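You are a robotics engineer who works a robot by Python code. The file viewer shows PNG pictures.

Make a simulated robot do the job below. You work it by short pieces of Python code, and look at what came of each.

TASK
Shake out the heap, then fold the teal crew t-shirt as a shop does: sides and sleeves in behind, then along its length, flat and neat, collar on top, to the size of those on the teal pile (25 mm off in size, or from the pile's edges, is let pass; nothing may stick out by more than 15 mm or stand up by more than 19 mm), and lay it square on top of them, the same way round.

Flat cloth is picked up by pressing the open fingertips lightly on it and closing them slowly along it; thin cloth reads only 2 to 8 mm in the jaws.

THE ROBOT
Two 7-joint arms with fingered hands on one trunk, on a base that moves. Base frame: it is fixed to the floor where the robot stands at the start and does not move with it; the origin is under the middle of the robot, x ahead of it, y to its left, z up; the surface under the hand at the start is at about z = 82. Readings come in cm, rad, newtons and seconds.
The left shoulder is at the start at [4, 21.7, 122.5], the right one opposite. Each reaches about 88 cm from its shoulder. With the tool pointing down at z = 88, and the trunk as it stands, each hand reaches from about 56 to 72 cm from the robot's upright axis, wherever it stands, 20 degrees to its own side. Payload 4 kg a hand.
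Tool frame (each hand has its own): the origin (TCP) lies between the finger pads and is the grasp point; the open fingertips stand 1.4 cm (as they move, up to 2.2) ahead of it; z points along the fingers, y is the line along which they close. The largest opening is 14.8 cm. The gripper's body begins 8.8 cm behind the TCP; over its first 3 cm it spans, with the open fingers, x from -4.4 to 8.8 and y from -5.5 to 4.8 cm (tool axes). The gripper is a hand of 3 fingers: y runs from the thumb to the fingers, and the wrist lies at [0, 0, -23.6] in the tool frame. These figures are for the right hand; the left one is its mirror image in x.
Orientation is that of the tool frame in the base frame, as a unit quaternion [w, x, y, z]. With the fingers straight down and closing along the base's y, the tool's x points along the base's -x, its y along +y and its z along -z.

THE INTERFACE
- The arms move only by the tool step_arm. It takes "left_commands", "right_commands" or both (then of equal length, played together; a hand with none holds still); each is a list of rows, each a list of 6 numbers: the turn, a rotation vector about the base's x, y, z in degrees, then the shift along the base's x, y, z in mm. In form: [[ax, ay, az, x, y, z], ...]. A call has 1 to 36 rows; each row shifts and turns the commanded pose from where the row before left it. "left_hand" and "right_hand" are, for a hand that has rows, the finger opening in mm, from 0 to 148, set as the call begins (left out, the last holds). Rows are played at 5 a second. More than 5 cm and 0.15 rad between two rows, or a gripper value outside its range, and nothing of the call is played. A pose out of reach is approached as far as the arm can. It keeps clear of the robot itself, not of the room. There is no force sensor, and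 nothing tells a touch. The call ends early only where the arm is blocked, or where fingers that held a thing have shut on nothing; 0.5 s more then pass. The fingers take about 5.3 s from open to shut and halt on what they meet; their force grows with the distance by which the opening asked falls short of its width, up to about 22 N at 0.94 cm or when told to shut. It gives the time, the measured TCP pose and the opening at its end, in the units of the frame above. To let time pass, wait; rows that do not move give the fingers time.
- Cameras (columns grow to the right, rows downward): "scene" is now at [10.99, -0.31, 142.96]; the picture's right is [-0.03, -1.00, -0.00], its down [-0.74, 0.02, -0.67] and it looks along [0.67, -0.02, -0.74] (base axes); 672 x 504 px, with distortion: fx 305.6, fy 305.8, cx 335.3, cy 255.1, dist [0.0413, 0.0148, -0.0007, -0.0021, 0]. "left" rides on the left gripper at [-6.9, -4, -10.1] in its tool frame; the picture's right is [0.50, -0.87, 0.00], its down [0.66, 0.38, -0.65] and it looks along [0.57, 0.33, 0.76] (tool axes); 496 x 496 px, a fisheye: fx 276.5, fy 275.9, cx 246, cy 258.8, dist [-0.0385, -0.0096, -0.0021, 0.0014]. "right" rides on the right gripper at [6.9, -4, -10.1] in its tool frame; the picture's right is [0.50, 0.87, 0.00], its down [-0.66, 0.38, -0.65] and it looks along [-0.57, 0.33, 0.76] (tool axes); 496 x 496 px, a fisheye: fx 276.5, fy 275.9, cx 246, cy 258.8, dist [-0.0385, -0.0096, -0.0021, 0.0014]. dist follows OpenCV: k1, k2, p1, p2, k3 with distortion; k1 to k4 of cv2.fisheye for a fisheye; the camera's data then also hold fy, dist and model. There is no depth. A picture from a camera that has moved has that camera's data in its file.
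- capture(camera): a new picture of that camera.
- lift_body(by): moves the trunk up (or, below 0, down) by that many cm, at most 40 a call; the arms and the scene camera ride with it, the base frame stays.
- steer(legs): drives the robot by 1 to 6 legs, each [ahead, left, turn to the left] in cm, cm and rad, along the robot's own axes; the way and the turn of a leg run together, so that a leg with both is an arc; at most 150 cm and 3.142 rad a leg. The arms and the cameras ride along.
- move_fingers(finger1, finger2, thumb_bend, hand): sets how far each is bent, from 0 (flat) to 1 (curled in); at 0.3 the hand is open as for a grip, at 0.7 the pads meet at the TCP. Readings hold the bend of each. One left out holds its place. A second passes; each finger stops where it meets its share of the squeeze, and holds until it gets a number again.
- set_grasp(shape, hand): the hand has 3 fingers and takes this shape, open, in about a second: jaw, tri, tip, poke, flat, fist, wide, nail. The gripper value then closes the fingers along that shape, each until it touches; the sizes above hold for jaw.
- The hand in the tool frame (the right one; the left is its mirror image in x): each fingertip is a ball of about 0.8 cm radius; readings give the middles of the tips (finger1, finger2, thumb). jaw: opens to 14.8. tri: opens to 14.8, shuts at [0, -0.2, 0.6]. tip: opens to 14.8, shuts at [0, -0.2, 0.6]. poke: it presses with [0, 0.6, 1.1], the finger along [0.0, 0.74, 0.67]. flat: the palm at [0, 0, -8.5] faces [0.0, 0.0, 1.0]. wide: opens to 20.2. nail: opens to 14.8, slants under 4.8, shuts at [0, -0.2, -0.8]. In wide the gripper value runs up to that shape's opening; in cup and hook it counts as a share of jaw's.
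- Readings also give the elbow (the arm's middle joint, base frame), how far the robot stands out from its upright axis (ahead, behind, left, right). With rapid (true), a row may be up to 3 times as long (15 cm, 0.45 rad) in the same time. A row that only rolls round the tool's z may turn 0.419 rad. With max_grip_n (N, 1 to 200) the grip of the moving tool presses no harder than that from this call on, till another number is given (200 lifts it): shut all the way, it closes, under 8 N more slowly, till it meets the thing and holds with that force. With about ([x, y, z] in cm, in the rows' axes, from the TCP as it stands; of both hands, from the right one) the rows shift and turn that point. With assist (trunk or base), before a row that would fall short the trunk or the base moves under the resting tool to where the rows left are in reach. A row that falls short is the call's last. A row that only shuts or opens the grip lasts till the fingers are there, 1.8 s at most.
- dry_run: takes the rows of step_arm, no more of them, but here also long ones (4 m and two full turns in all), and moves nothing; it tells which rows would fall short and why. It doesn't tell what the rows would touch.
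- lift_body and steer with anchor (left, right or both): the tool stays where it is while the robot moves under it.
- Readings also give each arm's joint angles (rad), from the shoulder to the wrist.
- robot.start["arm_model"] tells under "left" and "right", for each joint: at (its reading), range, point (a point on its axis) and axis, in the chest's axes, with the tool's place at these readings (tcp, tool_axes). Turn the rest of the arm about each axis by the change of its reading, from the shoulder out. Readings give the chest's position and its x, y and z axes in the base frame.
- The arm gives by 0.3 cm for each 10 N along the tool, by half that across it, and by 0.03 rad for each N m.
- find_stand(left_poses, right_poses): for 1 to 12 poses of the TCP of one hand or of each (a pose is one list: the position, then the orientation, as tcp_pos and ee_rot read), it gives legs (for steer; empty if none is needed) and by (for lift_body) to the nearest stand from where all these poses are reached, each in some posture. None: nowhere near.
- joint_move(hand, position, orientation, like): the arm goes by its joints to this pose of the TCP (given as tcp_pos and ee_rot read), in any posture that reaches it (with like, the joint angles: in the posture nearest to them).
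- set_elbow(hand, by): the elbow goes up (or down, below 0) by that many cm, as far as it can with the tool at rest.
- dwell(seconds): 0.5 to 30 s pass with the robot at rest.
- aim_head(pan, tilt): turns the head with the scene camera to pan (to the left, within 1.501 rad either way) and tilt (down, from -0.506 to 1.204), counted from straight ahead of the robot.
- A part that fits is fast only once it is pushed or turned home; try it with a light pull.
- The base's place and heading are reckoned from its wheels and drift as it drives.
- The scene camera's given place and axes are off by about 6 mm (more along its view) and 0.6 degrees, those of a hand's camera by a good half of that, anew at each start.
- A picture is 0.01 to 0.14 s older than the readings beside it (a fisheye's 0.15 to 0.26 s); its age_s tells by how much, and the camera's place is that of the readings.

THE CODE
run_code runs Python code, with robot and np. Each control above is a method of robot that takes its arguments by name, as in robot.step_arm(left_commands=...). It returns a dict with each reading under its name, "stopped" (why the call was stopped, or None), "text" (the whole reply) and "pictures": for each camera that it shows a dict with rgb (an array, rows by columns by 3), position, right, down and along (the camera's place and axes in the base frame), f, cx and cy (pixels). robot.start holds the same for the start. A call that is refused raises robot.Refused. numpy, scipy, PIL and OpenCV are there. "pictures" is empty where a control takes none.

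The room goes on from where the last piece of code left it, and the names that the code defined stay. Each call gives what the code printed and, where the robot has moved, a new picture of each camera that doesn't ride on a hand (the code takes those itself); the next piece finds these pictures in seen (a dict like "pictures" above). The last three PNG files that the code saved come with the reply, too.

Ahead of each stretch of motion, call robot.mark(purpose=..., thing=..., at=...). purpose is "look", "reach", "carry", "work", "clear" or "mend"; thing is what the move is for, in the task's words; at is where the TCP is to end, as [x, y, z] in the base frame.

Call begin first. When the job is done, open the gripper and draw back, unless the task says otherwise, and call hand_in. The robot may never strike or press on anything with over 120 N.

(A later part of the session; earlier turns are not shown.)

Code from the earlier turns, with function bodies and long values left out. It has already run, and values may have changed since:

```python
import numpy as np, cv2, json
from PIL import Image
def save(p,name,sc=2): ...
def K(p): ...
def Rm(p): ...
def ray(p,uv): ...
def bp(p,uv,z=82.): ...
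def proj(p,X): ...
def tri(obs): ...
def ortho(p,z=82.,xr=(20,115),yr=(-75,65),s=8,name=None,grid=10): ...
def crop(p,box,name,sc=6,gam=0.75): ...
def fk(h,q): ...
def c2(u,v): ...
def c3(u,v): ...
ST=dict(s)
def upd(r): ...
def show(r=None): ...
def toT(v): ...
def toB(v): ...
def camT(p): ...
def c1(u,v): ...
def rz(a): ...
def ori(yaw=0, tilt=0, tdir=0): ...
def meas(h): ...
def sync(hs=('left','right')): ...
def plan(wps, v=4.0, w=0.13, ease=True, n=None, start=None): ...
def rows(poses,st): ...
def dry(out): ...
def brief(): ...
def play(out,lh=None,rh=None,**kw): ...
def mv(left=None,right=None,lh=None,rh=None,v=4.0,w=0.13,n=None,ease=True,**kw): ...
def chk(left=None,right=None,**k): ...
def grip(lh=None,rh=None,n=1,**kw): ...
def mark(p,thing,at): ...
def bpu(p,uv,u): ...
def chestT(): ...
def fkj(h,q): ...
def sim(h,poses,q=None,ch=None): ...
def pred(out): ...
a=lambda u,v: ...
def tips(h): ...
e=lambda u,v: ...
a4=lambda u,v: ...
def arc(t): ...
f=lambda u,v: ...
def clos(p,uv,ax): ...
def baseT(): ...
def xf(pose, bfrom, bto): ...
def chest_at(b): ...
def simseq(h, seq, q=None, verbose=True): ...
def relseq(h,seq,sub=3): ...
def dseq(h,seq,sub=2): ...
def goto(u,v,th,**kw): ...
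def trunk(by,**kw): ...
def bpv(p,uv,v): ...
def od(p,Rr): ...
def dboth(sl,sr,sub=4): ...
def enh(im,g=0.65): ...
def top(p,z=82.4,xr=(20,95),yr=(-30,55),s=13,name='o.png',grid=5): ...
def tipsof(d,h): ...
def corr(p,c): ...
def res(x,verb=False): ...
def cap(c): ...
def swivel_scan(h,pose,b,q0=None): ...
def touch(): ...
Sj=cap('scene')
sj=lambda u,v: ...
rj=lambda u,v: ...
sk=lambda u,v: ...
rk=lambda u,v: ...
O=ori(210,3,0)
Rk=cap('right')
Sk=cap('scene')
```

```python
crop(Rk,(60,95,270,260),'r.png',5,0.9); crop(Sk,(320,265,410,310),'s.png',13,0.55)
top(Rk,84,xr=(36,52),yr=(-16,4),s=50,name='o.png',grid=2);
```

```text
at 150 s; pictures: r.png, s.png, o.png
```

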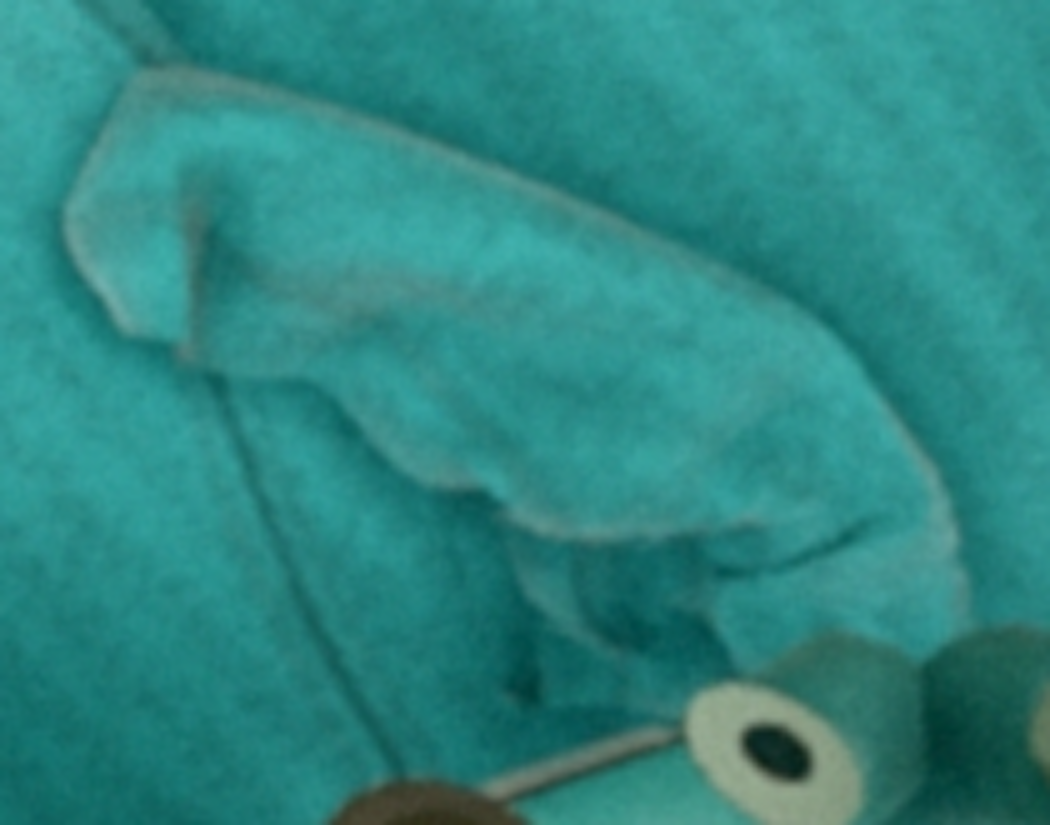

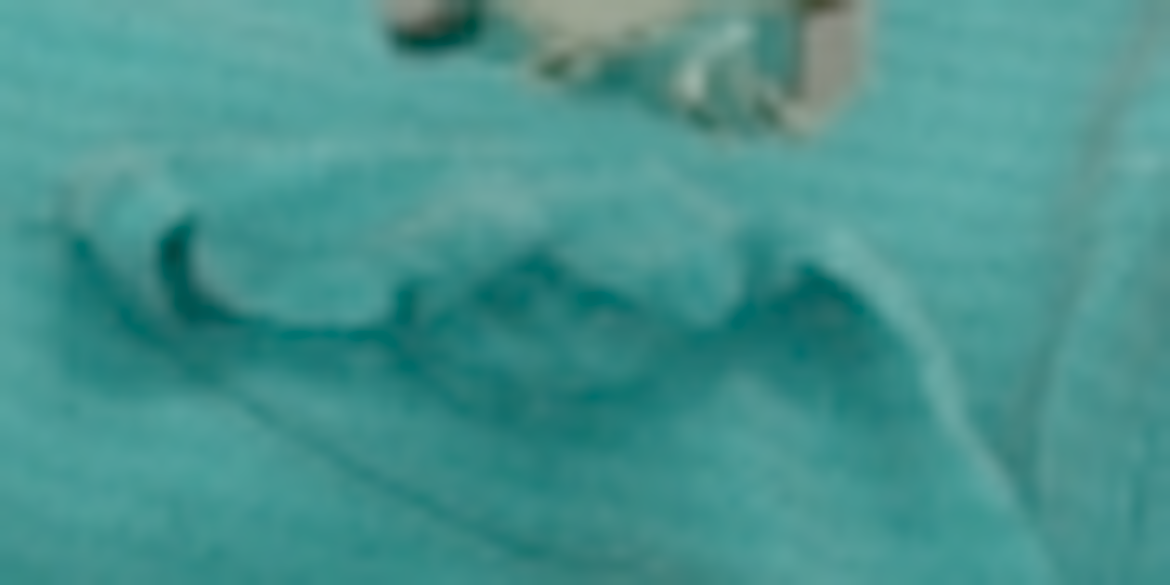

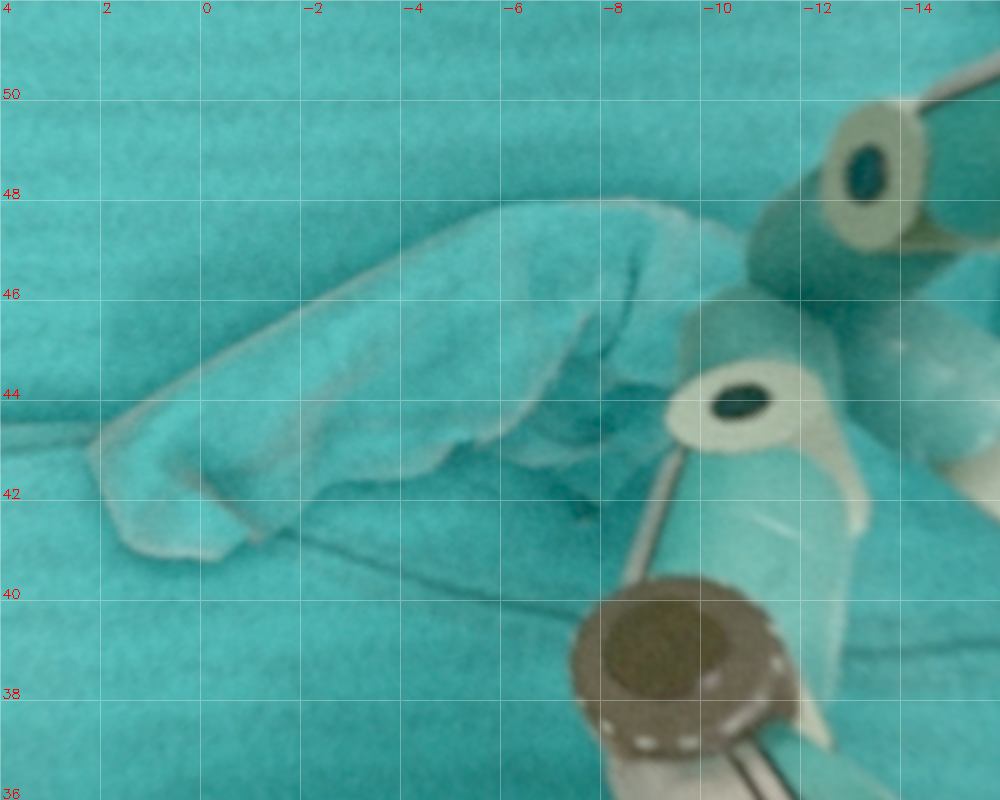

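```python
mark('mend','cuff of the near sleeve',(43.3,-7.6,84))
O=ori(210,3,0)
grip(rh=42)
mv(right=[((43.3,-7.6,87.5),O),((43.3,-7.6,84.0),O)],v=2.5); touch()
grip(rh=0); touch()
Rk=cap('right'); crop(Rk,(80,80,420,420),'r.png',3,0.8)
```

```text
left cmd z 96.00 err [-0.2   0.    0.08] tips [[-2.52, 1.39, 0.59], [2.56, 1.34, 0.61], [0.06, -2.8, 0.52]] 4.2
right cmd z 84.00 err [-0.07 -0.1   0.11] tips [[2.48, 1.53, 0.64], [-2.46, 1.47, 0.65], [0.02, -2.89, 0.6]] 4.06
left cmd z 96.00 err [-0.19 -0.01  0.07] tips [[-2.52, 1.39, 0.59], [2.56, 1.34, 0.61], [0.06, -2.8, 0.52]] 4.2
right cmd z 84.00 err [-0.07 -0.1   0.14] tips [[1.02, 0.62, 0.77], [-0.79, 0.68, 0.62], [0.0, -0.88, 0.72]] 0.0
at 155 s; pictures: scene, r.png
```

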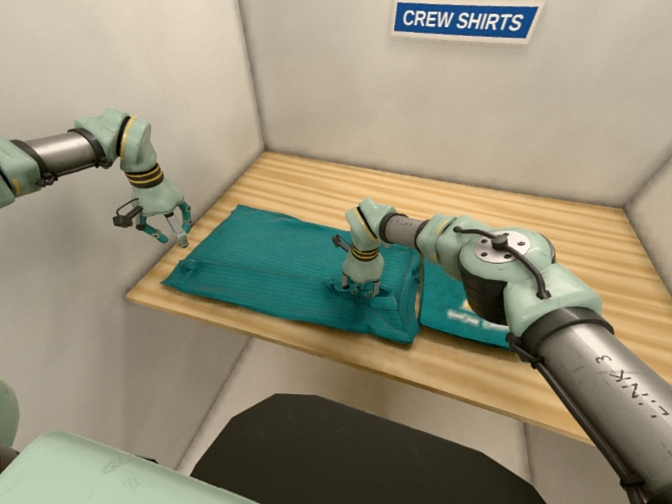

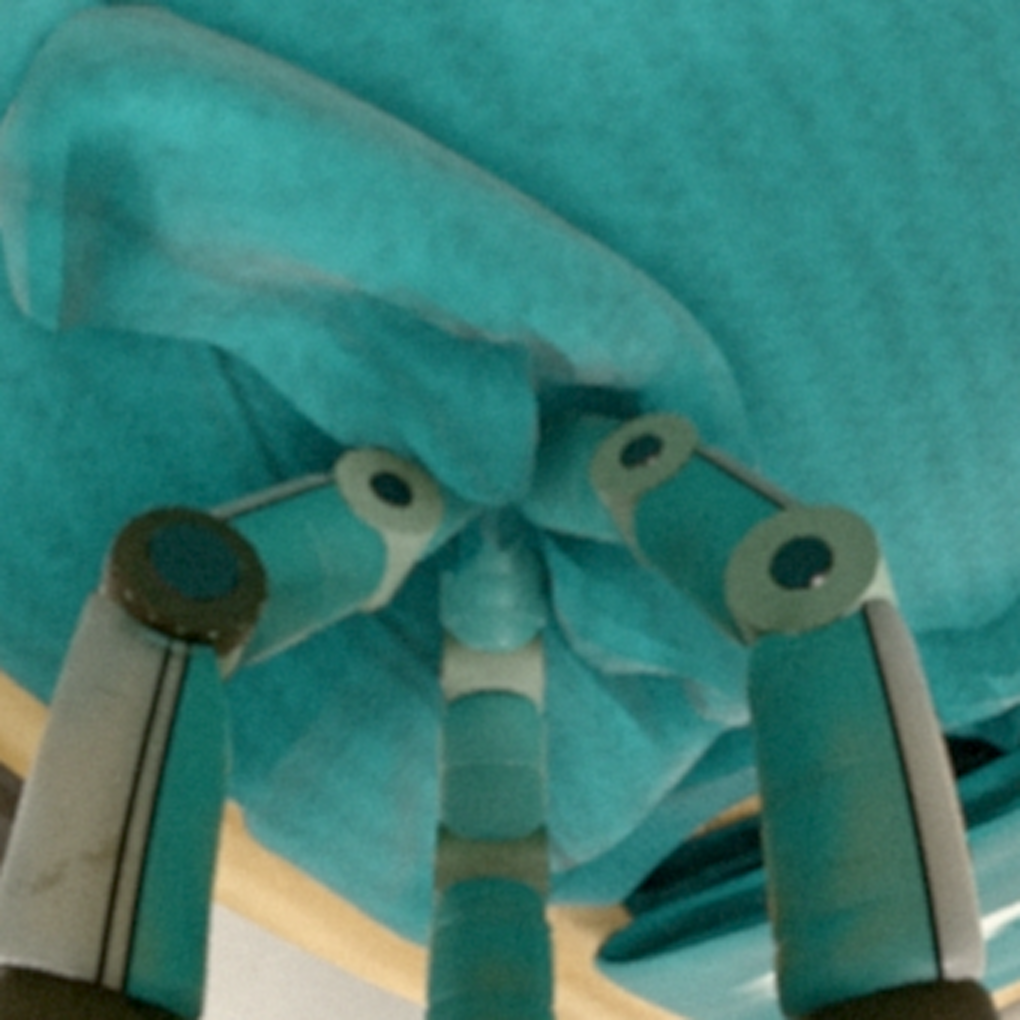

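```python
mv(right=[((42.8,-7.8,88),ori(210,6,0))],v=1.5); touch()
Rk=cap('right'); crop(Rk,(30,30,460,460),'r.png',2.5,0.8); Sk=cap('scene'); crop(Sk,(290,240,430,355),'s.png',8,0.55)
```

```text
left cmd z 96.00 err [-0.18  0.01  0.07] tips [[-2.52, 1.39, 0.59], [2.56, 1.34, 0.61], [0.06, -2.8, 0.52]] 4.2
right cmd z 88.00 err [-0.08 -0.11  0.13] tips [[1.02, 0.62, 0.77], [-0.79, 0.68, 0.62], [0.0, -0.88, 0.72]] 0.0
at 157 s; pictures: scene, r.png, s.png
```

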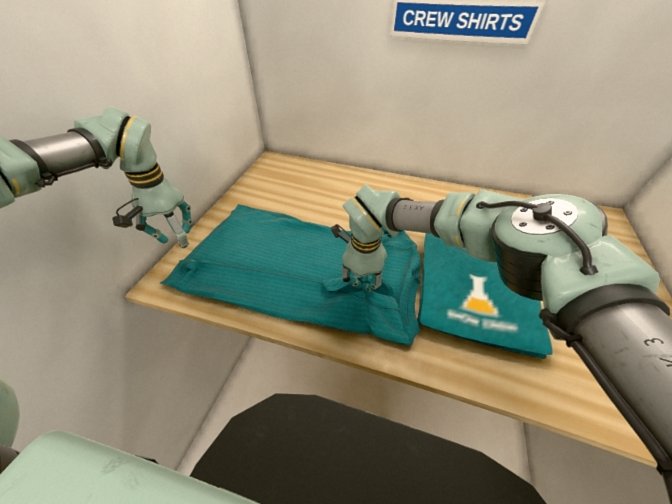

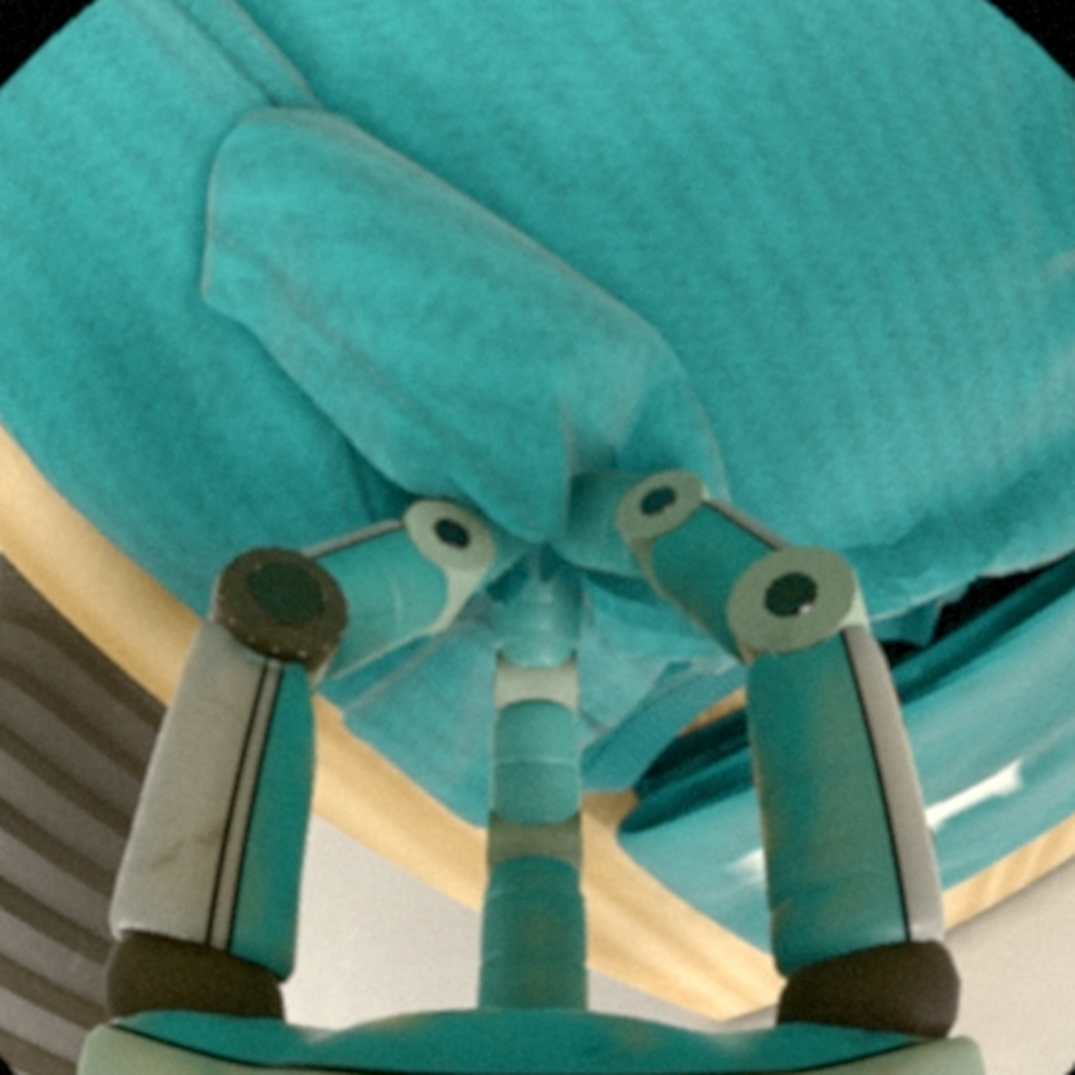

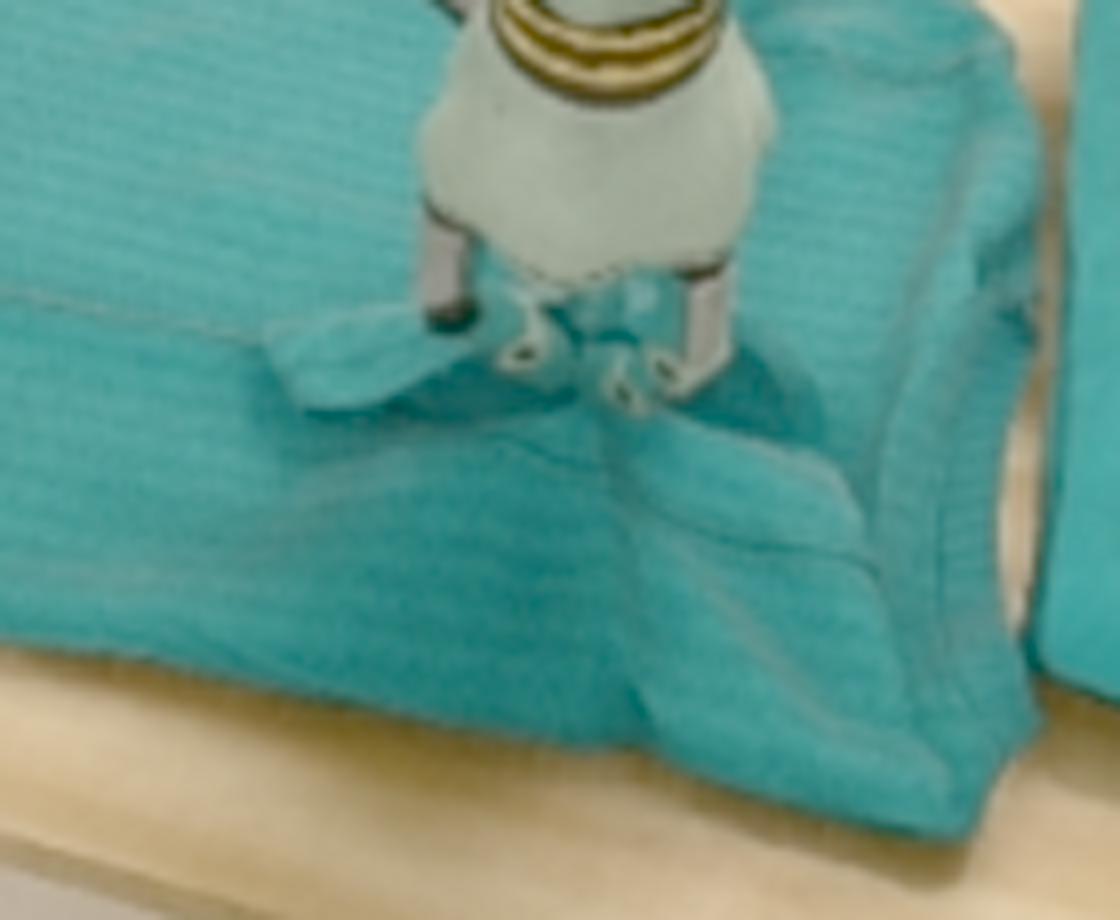

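```python
print(ST['right_bend'])
r=upd(robot.move_fingers(finger1=0.74,finger2=0.52,thumb_bend=0.74,hand='right')); print(ST['right_bend'],ST['right_fingertips'],r['stopped'])
Rk=cap('right'); crop(Rk,(30,30,460,460),'r.png',2.5,0.8); Sk=cap('scene'); crop(Sk,(290,240,430,355),'s.png',8,0.55)
```

```text
[0.68, 0.68, 0.7]
[0.68, 0.56, 0.7] [[0.97, 0.82, 0.64], [-2.98, 1.71, 0.64], [0.0, -0.72, 0.61]] None
at 158 s; pictures: scene, r.png, s.png
```

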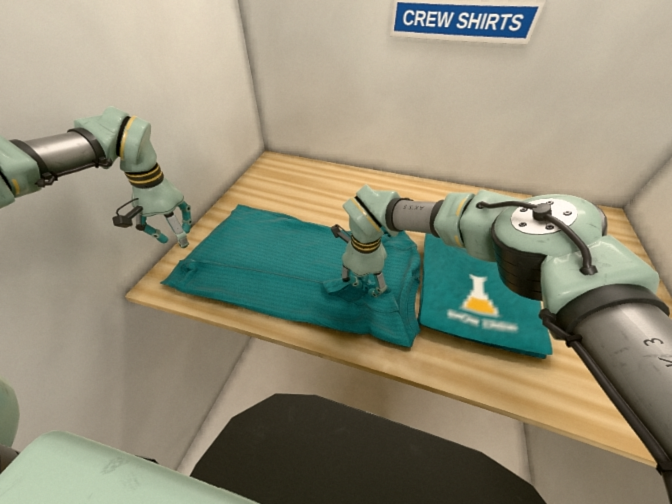

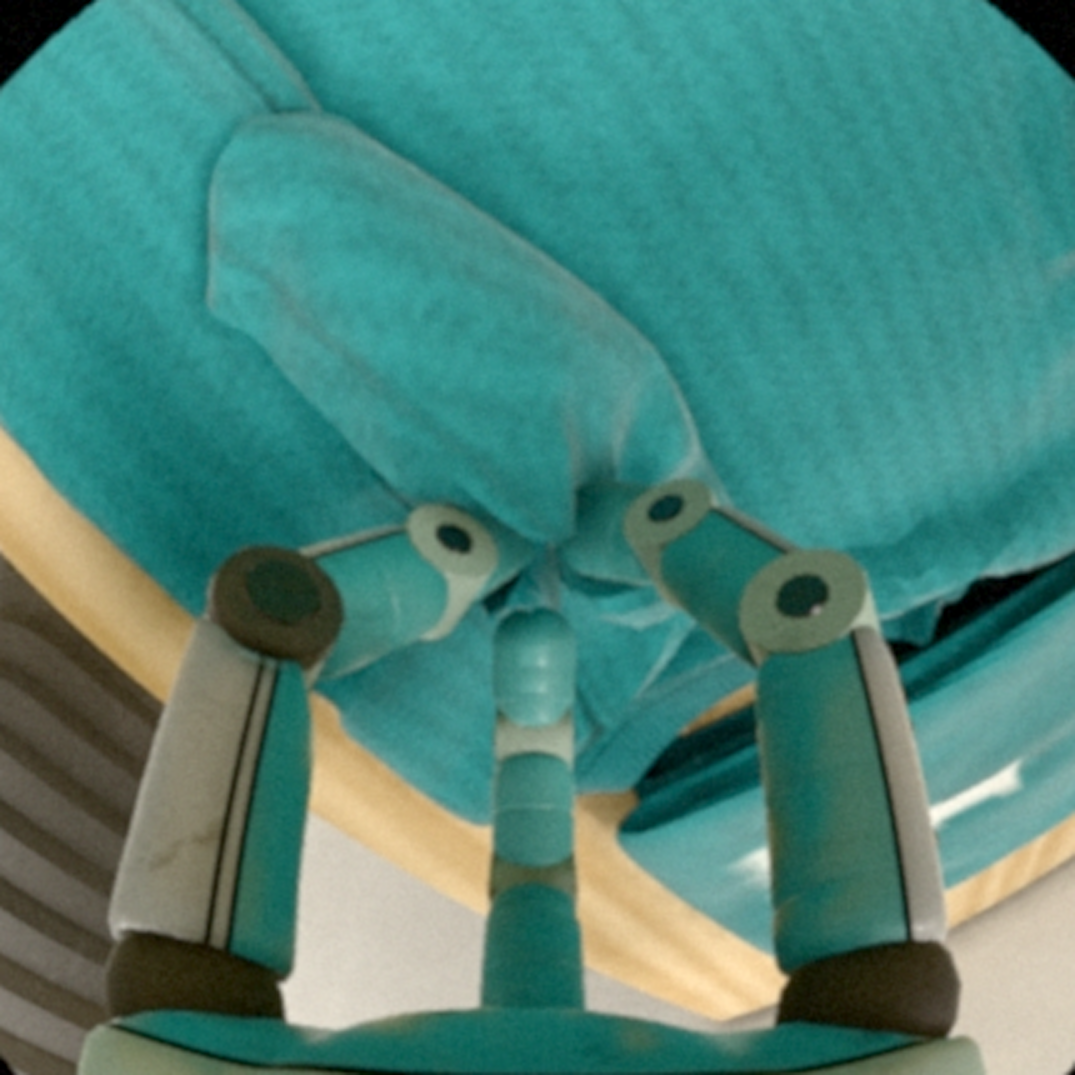

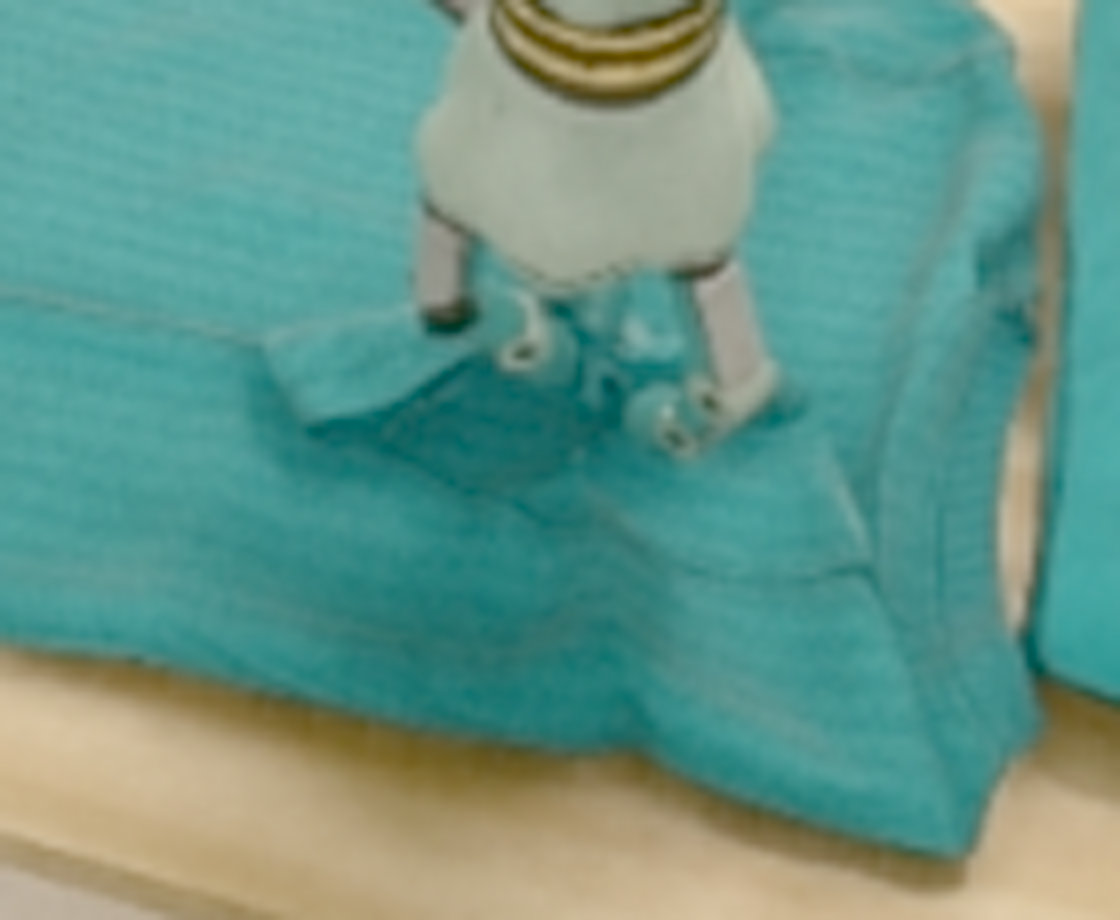

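```python
mark('work','near sleeve of the teal t-shirt (draw flat)',(51,-8.5,85.5))
mv(right=[((44.8,-8,91),ori(210,10,10)),((48.5,-8.3,89.5),ori(210,18,20)),((50.8,-8.5,86),ori(210,23,20))],v=1.8); touch()
Rk=cap('right'); crop(Rk,(30,30,460,460),'r.png',2.5,0.8); Sk=cap('scene'); crop(Sk,(290,240,430,355),'s.png',8,0.55)
```

```text
left cmd z 96.00 err [-0.18  0.    0.07] tips [[-2.52, 1.39, 0.59], [2.56, 1.34, 0.61], [0.06, -2.8, 0.52]] 4.2
right cmd z 86.00 err [-0.08 -0.16  0.07] tips [[0.97, 0.82, 0.64], [-3.58, 2.1, 0.58], [0.0, -0.69, 0.46]] 0.24
at 160 s; pictures: scene, r.png, s.png
```

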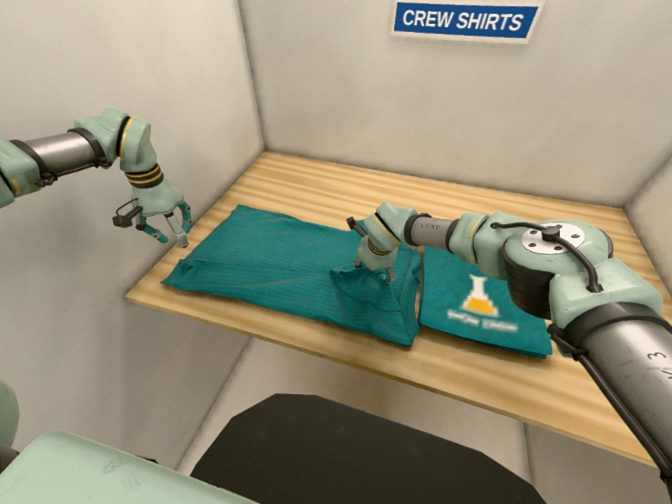

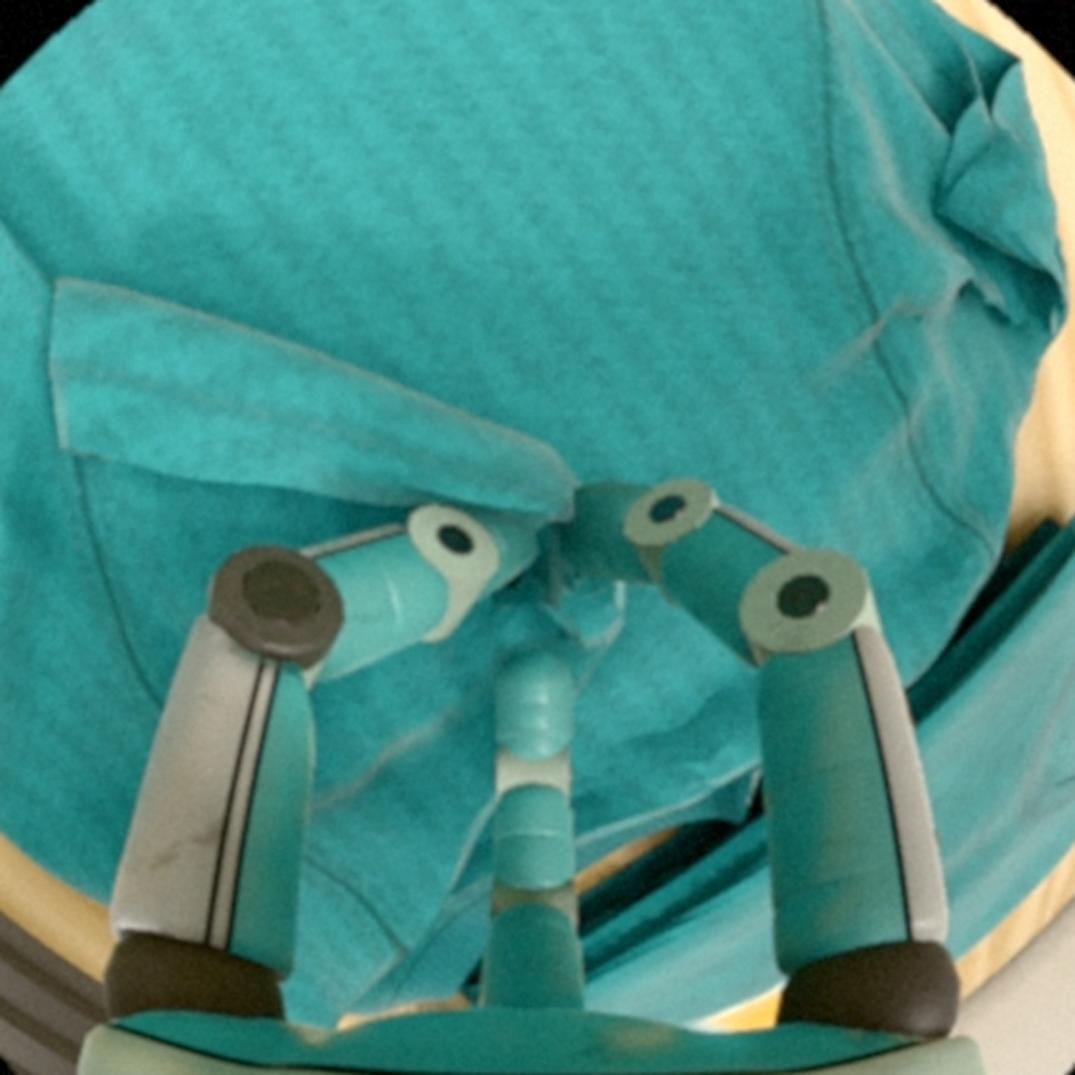

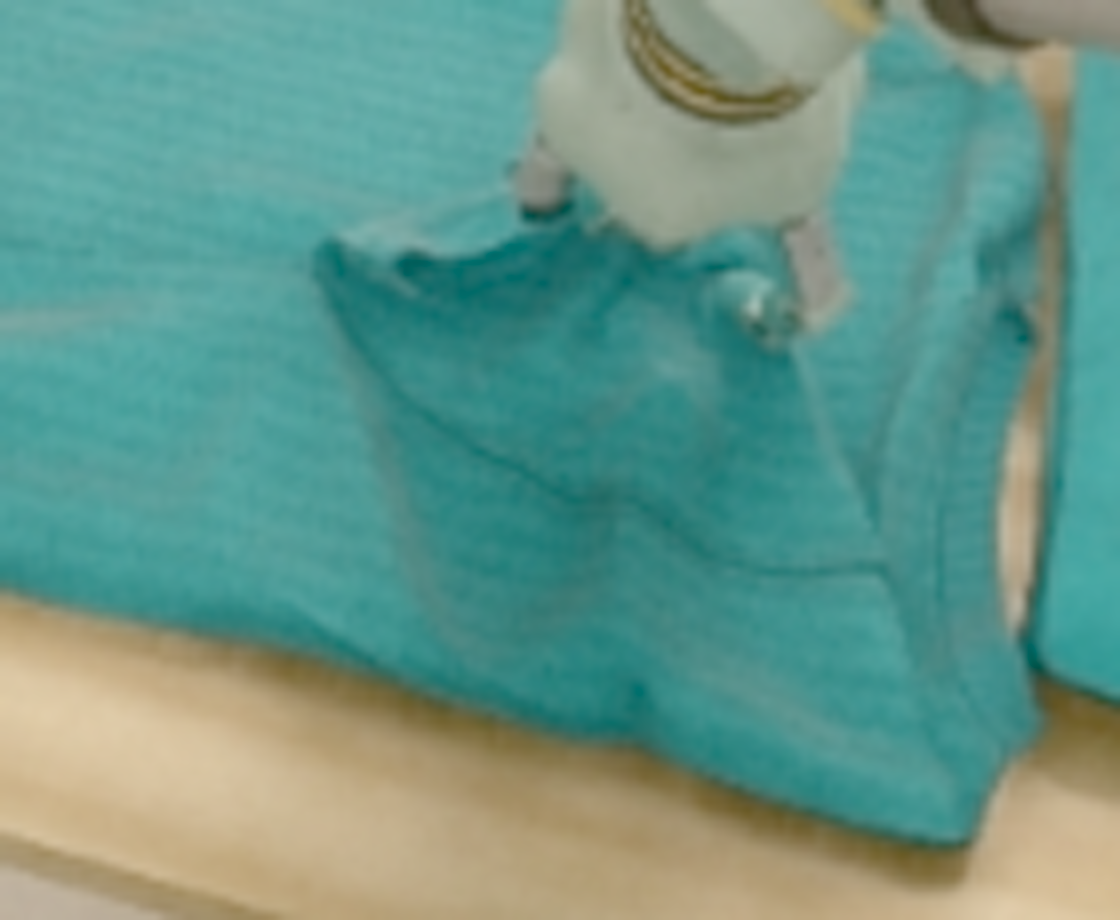

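```python
a1=top(Sj,82.8,xr=(25,62),yr=(-25,47),s=16,name=None); a2=top(Sk,82.8,xr=(25,62),yr=(-25,47),s=16,name=None)
Image.fromarray(np.vstack([a1,a2])).save('o.png')
```

```text
at 160 s; pictures: o.png
```

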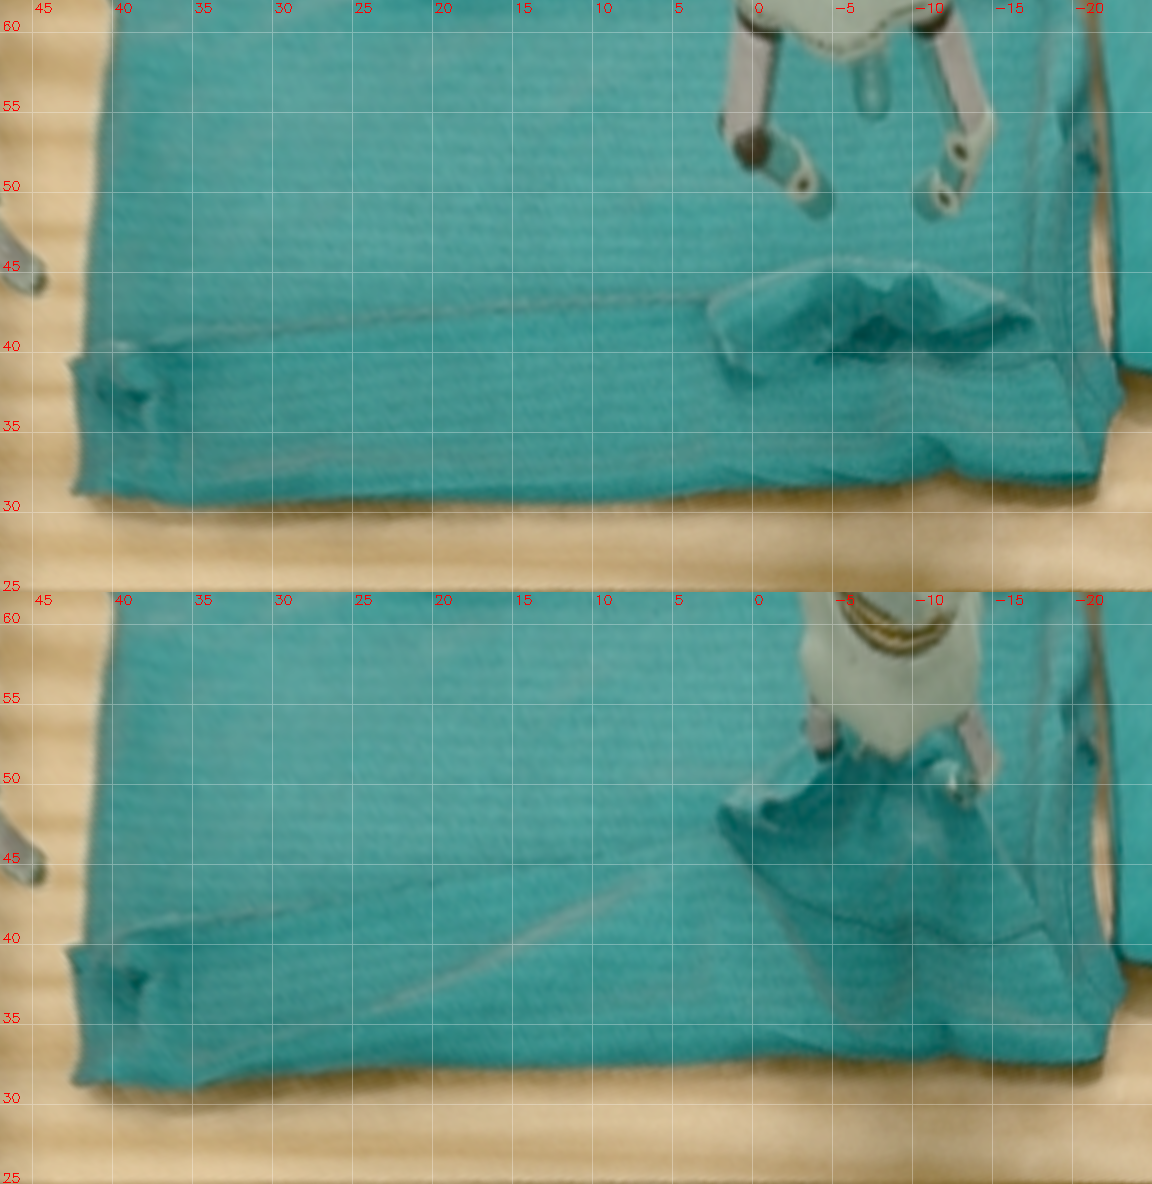

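```python
mv(right=[((49.8,-8.0,85.0),None)],v=1.5)
mark('clear','near sleeve of the teal t-shirt',(46,-14,98))
grip(rh=45)
mv(right=[((49.5,-8.3,89),None),((46,-15,98),ori(210,12,20))],v=3)
Rk=cap('right'); crop(Rk,(0,0,496,496),'r.png',2.2,0.8); Sk=cap('scene'); crop(Sk,(150,190,440,360),'s.png',4.5,0.6)
top(Sk,82.8,xr=(25,80),yr=(-25,47),s=16);
```

```text
at 165 s; pictures: scene, r.png, s.png, o.png
```

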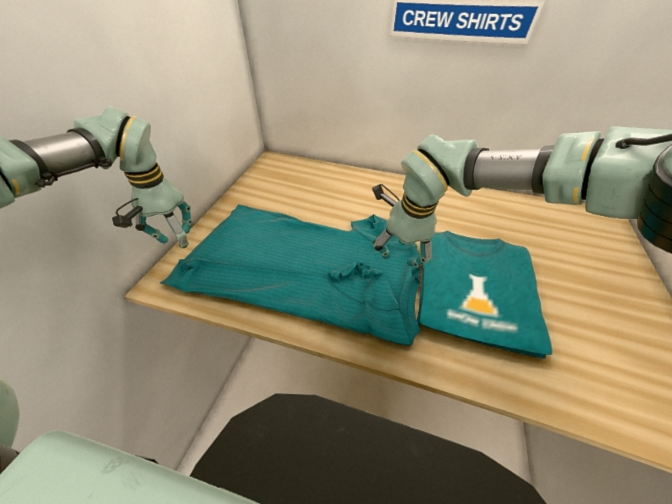

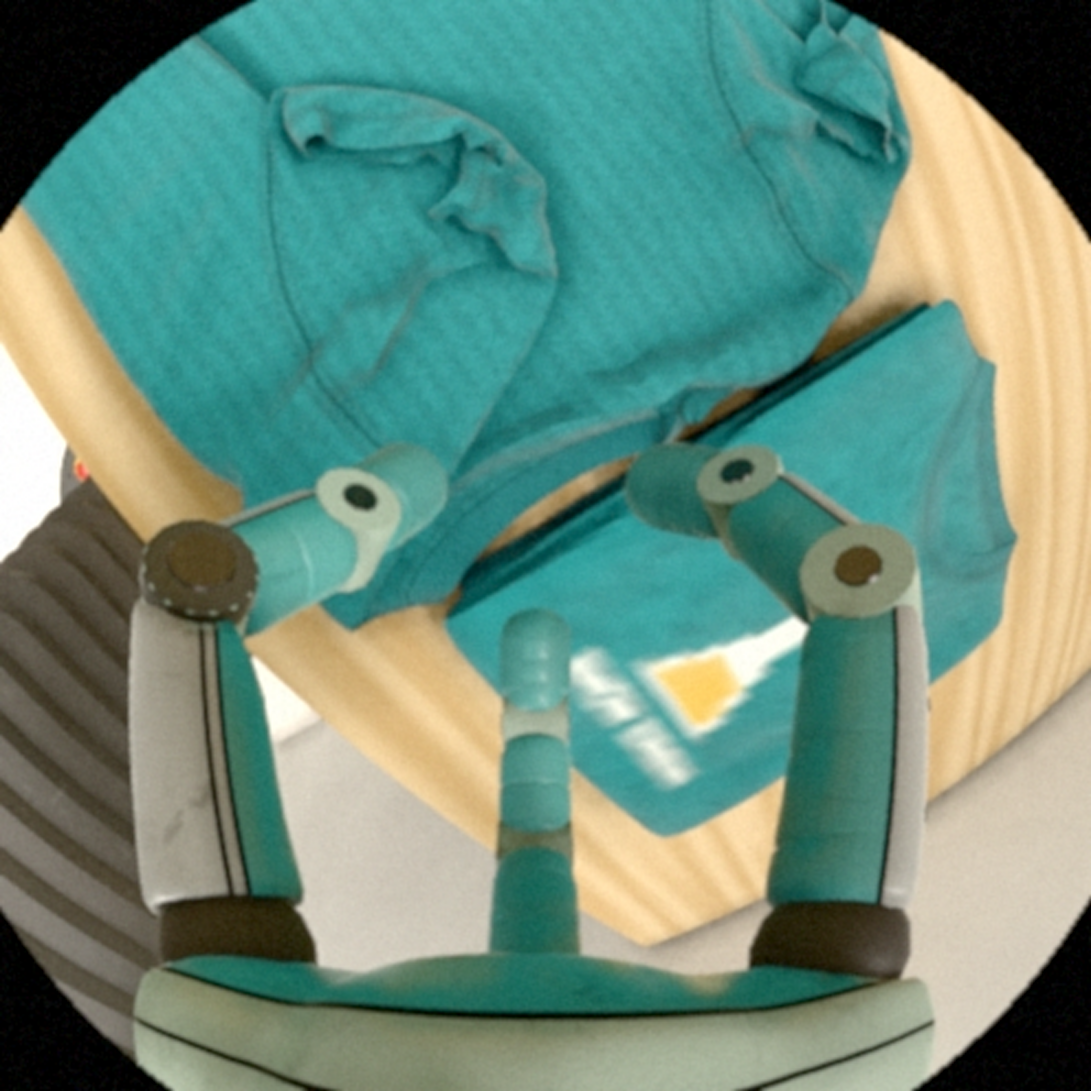

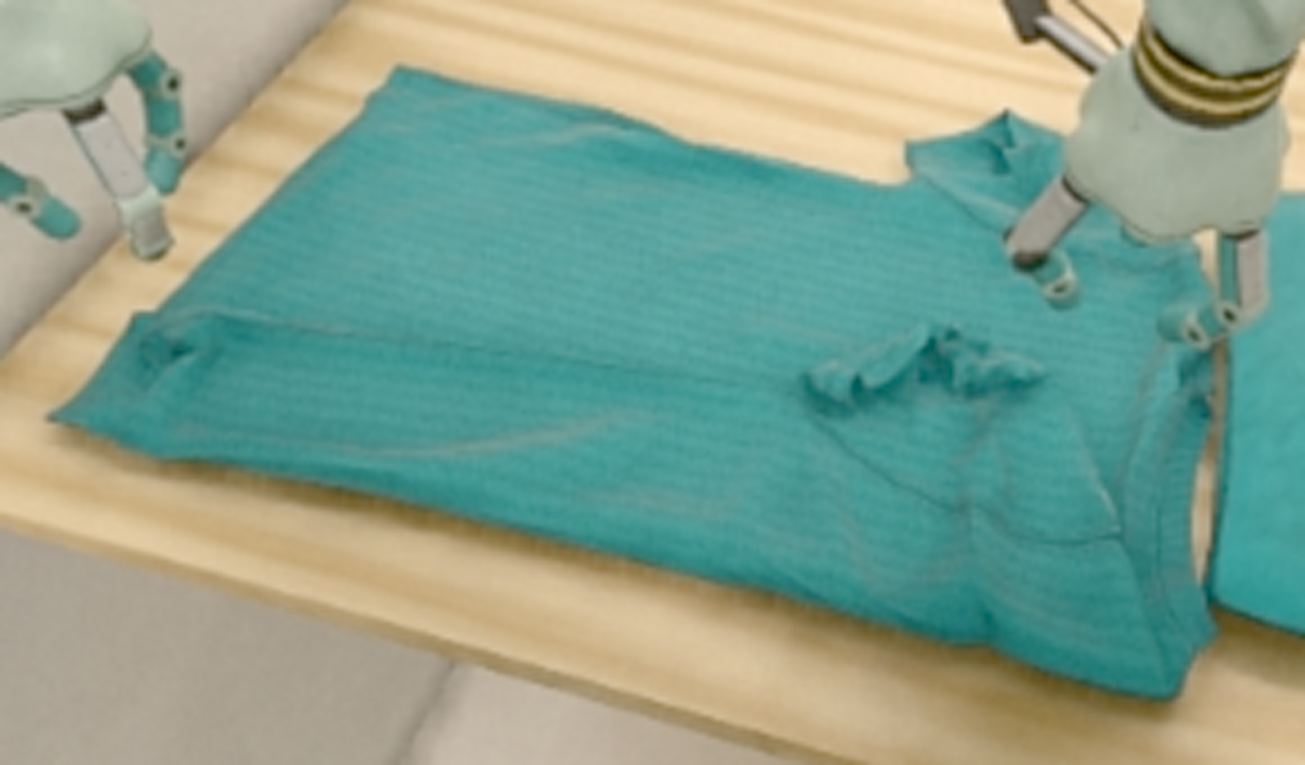

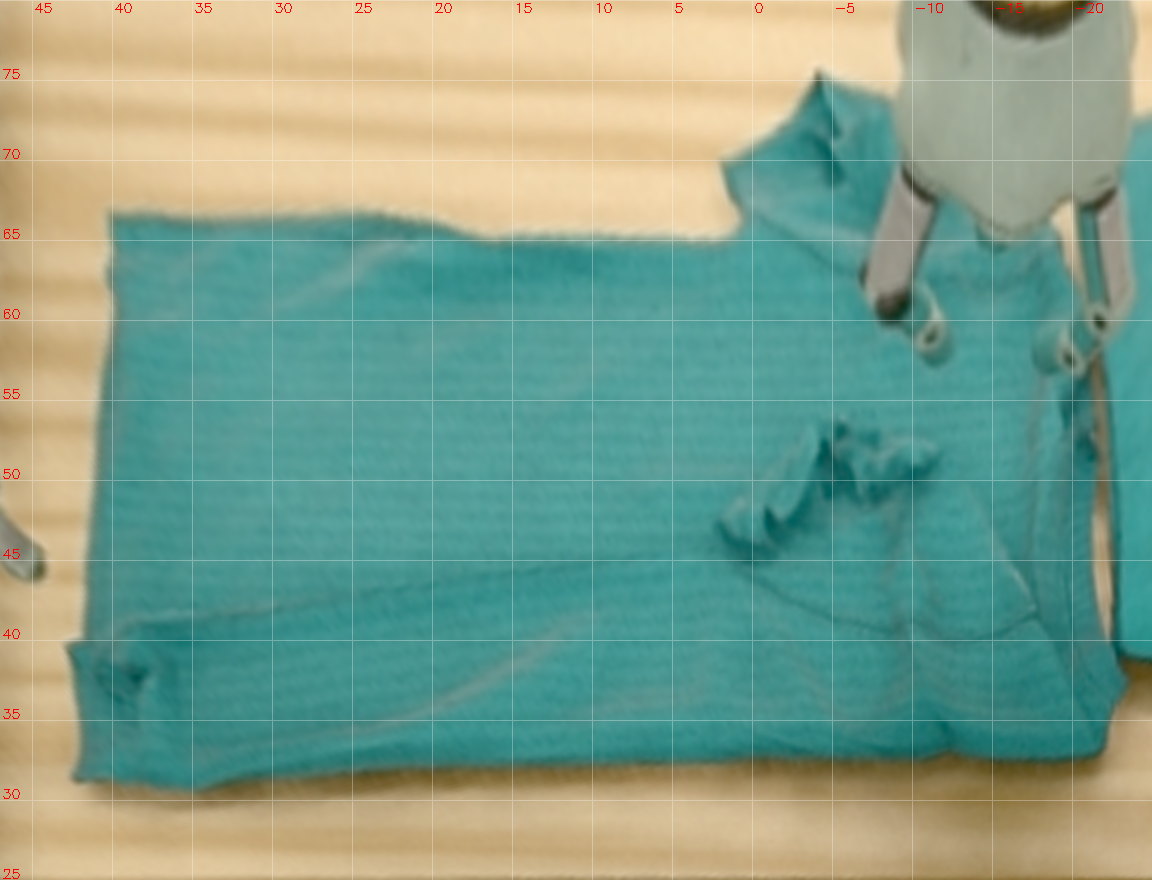

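```python
B=baseT(); Bf=np.array([1.3,-11.5,0,B[3]]); Bfl=Bf-[0,0,0,7.5]
PL=(np.array([65,35.5,92.]),ori(210,13,10)); PR=(np.array([69,-7,95.]),ori(210,28,20))
sl=[(xf(PL,Bfl,B),B),(PL,Bfl),(((66.5,36,83.6),ori(210,13,0)),Bfl),(((58,34,91),ori(210,0,0)),Bfl),(((51,34,85),ori(210,-10,0)),Bfl)]
sr=[(xf(PR,Bfl,B),B),(PR,Bfl),(((73,-7,85),ori(210,30,20)),Bfl),(((78,-9,87),ori(210,45,20)),Bfl),(((59,-9,100),ori(210,5,20)),Bfl),(((41,-9,86),ori(210,0,0)),Bfl)]
simseq('left',sl); simseq('right',sr); d=dboth(sl,sr,3); print(d)
if 'every' in d:
    mark('reach','far hem corner and far cuff of the teal t-shirt',(66.5,36,83.6))
    mv(left=[sl[0][0]],right=[sr[0][0]],lh=50,rh=50)
    goto(*Bf[:3]); trunk(-7.5); brief()
    upd(robot.aim_head(pan=0.3,tilt=0.8))
    Sl=cap('scene'); Ll=cap('left'); Rl=cap('right'); crop(Ll,(0,0,496,496),'l.png',2,0.6); crop(Rl,(0,0,496,496),'r.png',2.4,0.85); top(Sl,82.6,xr=(25,85),yr=(-30,50),s=15)
```

```text
left [ 50.  29. 100.] [-13. -18.  -0. 126.] elbow [ 17.  29. 124.] maxv 35 q [ 1.52  0.84 -1.6   0.99 -2.09  1.53  1.81] err 0.0
left [65. 36. 92.] [  1. -12.   0. 118.] elbow [ 32.  36. 117.] maxv 36 q [ 1.52  0.84 -1.6   0.99 -2.09  1.53  1.81] err 0.0
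left [66. 36. 84.] [  1. -12.   0. 118.] elbow [ 34.  32. 112.] maxv 36 q [ 1.35  0.72 -1.52  0.7  -1.98  1.36  1.69] err 0.0
left [58. 34. 91.] [  1. -12.   0. 118.] elbow [ 30.  37. 118.] maxv 37 q [ 1.55  0.9  -1.68  1.12 -2.07  1.75  1.78] err 0.0
left [51. 34. 85.] [  1. -12.   0. 118.] elbow [ 28.  39. 115.] maxv 39 q [ 1.46  0.96 -1.73  1.25 -2.06  1.78  1.82] err 0.0
right [ 54. -13. 102.] [-13. -18.  -0. 126.] elbow [ 27. -38. 130.] maxv -38 q [ 1.72  0.05 -1.97  1.13 -1.91  1.08 -1.21] err 0.0
right [69. -7. 95.] [  1. -12.   0. 118.] elbow [ 42. -32. 123.] maxv -32 q [ 1.72  0.05 -1.97  1.13 -1.91  1.08 -1.21] err 0.0
right [73. -7. 85.] [  1. -12.   0. 118.] elbow [ 41. -28. 114.] maxv -28 q [ 1.47 -0.06 -1.96  0.75 -1.9   0.91 -1.37] err 0.0
right [78. -9. 87.] [  1. -12.   0. 118.] elbow [ 41. -31. 113.] maxv -28 q [ 1.45  0.02 -1.96  0.8  -2.13  0.63 -1.08] err 0.0
right [ 59.  -9. 100.] [  1. -12.   0. 118.] elbow [ 41. -32. 129.] maxv -32 q [ 1.88  0.04 -1.98  1.18 -1.62  1.51 -1.5 ] err 0.0
right [41. -9. 86.] [  1. -12.   0. 118.] elbow [ 42. -34. 123.] maxv -32 q [ 1.72  0.1  -2.05  1.86 -1.91  1.27 -0.73] err 0.0
Traceback (most recent call last):
  File "code66", line 6, in <module>
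    simseq('left',sl); simseq('right',sr); d=dboth(sl,sr,3); print(d)
                                             ~~~~~^^^^^^^^^
  File "code36", line 3, in dboth
    return robot.dry_run(left_commands=rows(relseq('left',sl,sub),CMD['left']),right_commands=rows(relseq('right',sr,sub),CMD['right']))['text'].split('\nleft fing')[0]
           ~~~~~~~~~~~~~^^^^^^^^^^^^^^^^^^^^^^^^^^^^^^^^^^^^^^^^^^^^^^^^^^^^^^^^^^^^^^^^^^^^^^^^^^^^^^^^^^^^^^^^^^^^^^^^^^^^^^^^^^^^^^^^
Refused: give rows for one hand, or as many for the one as for the other
at 165 s; pictures: none, as the robot has not moved
```

```python
sl.insert(3,(((66.5,35,85),ori(210,13,0)),Bfl))
d=dboth(sl,sr,3); print(d)
if 'every' in d:
    mark('reach','far hem corner and far cuff of the teal t-shirt',(66.5,36,83.6))
    mv(left=[sl[0][0]],right=[sr[0][0]],lh=50,rh=50)
    goto(*Bf[:3]); trunk(-7.5); brief()
    Sl=cap('scene'); Ll=cap('left'); Rl=cap('right'); crop(Ll,(0,0,496,496),'l.png',2,0.6); crop(Rl,(0,0,496,496),'r.png',2.4,0.85); top(Sl,82.6,xr=(25,85),yr=(-30,50),s=15)
```

```text
every row is in reach
left tcp [65.01 35.09 92.03] err [0. 0. 0.] z-axis [ 0.22  0.04 -0.98] w 5.11 elbow [ 32.  36. 117.] q [1.522, 0.867, -1.583, 1.035, -2.103, 1.546, 1.817]
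right tcp [68.87 -7.51 95.09] err [0. 0. 0.] z-axis [ 0.44  0.15 -0.88] w 4.87 elbow [ 42. -33. 123.] q [1.742, 0.061, -1.981, 1.18, -1.932, 1.08, -1.168]
base [  1.1 -11.7] -0.004 chest z 118.29 t 171.5 stopped None
at 171 s; pictures: scene, l.png, r.png, o.png
```

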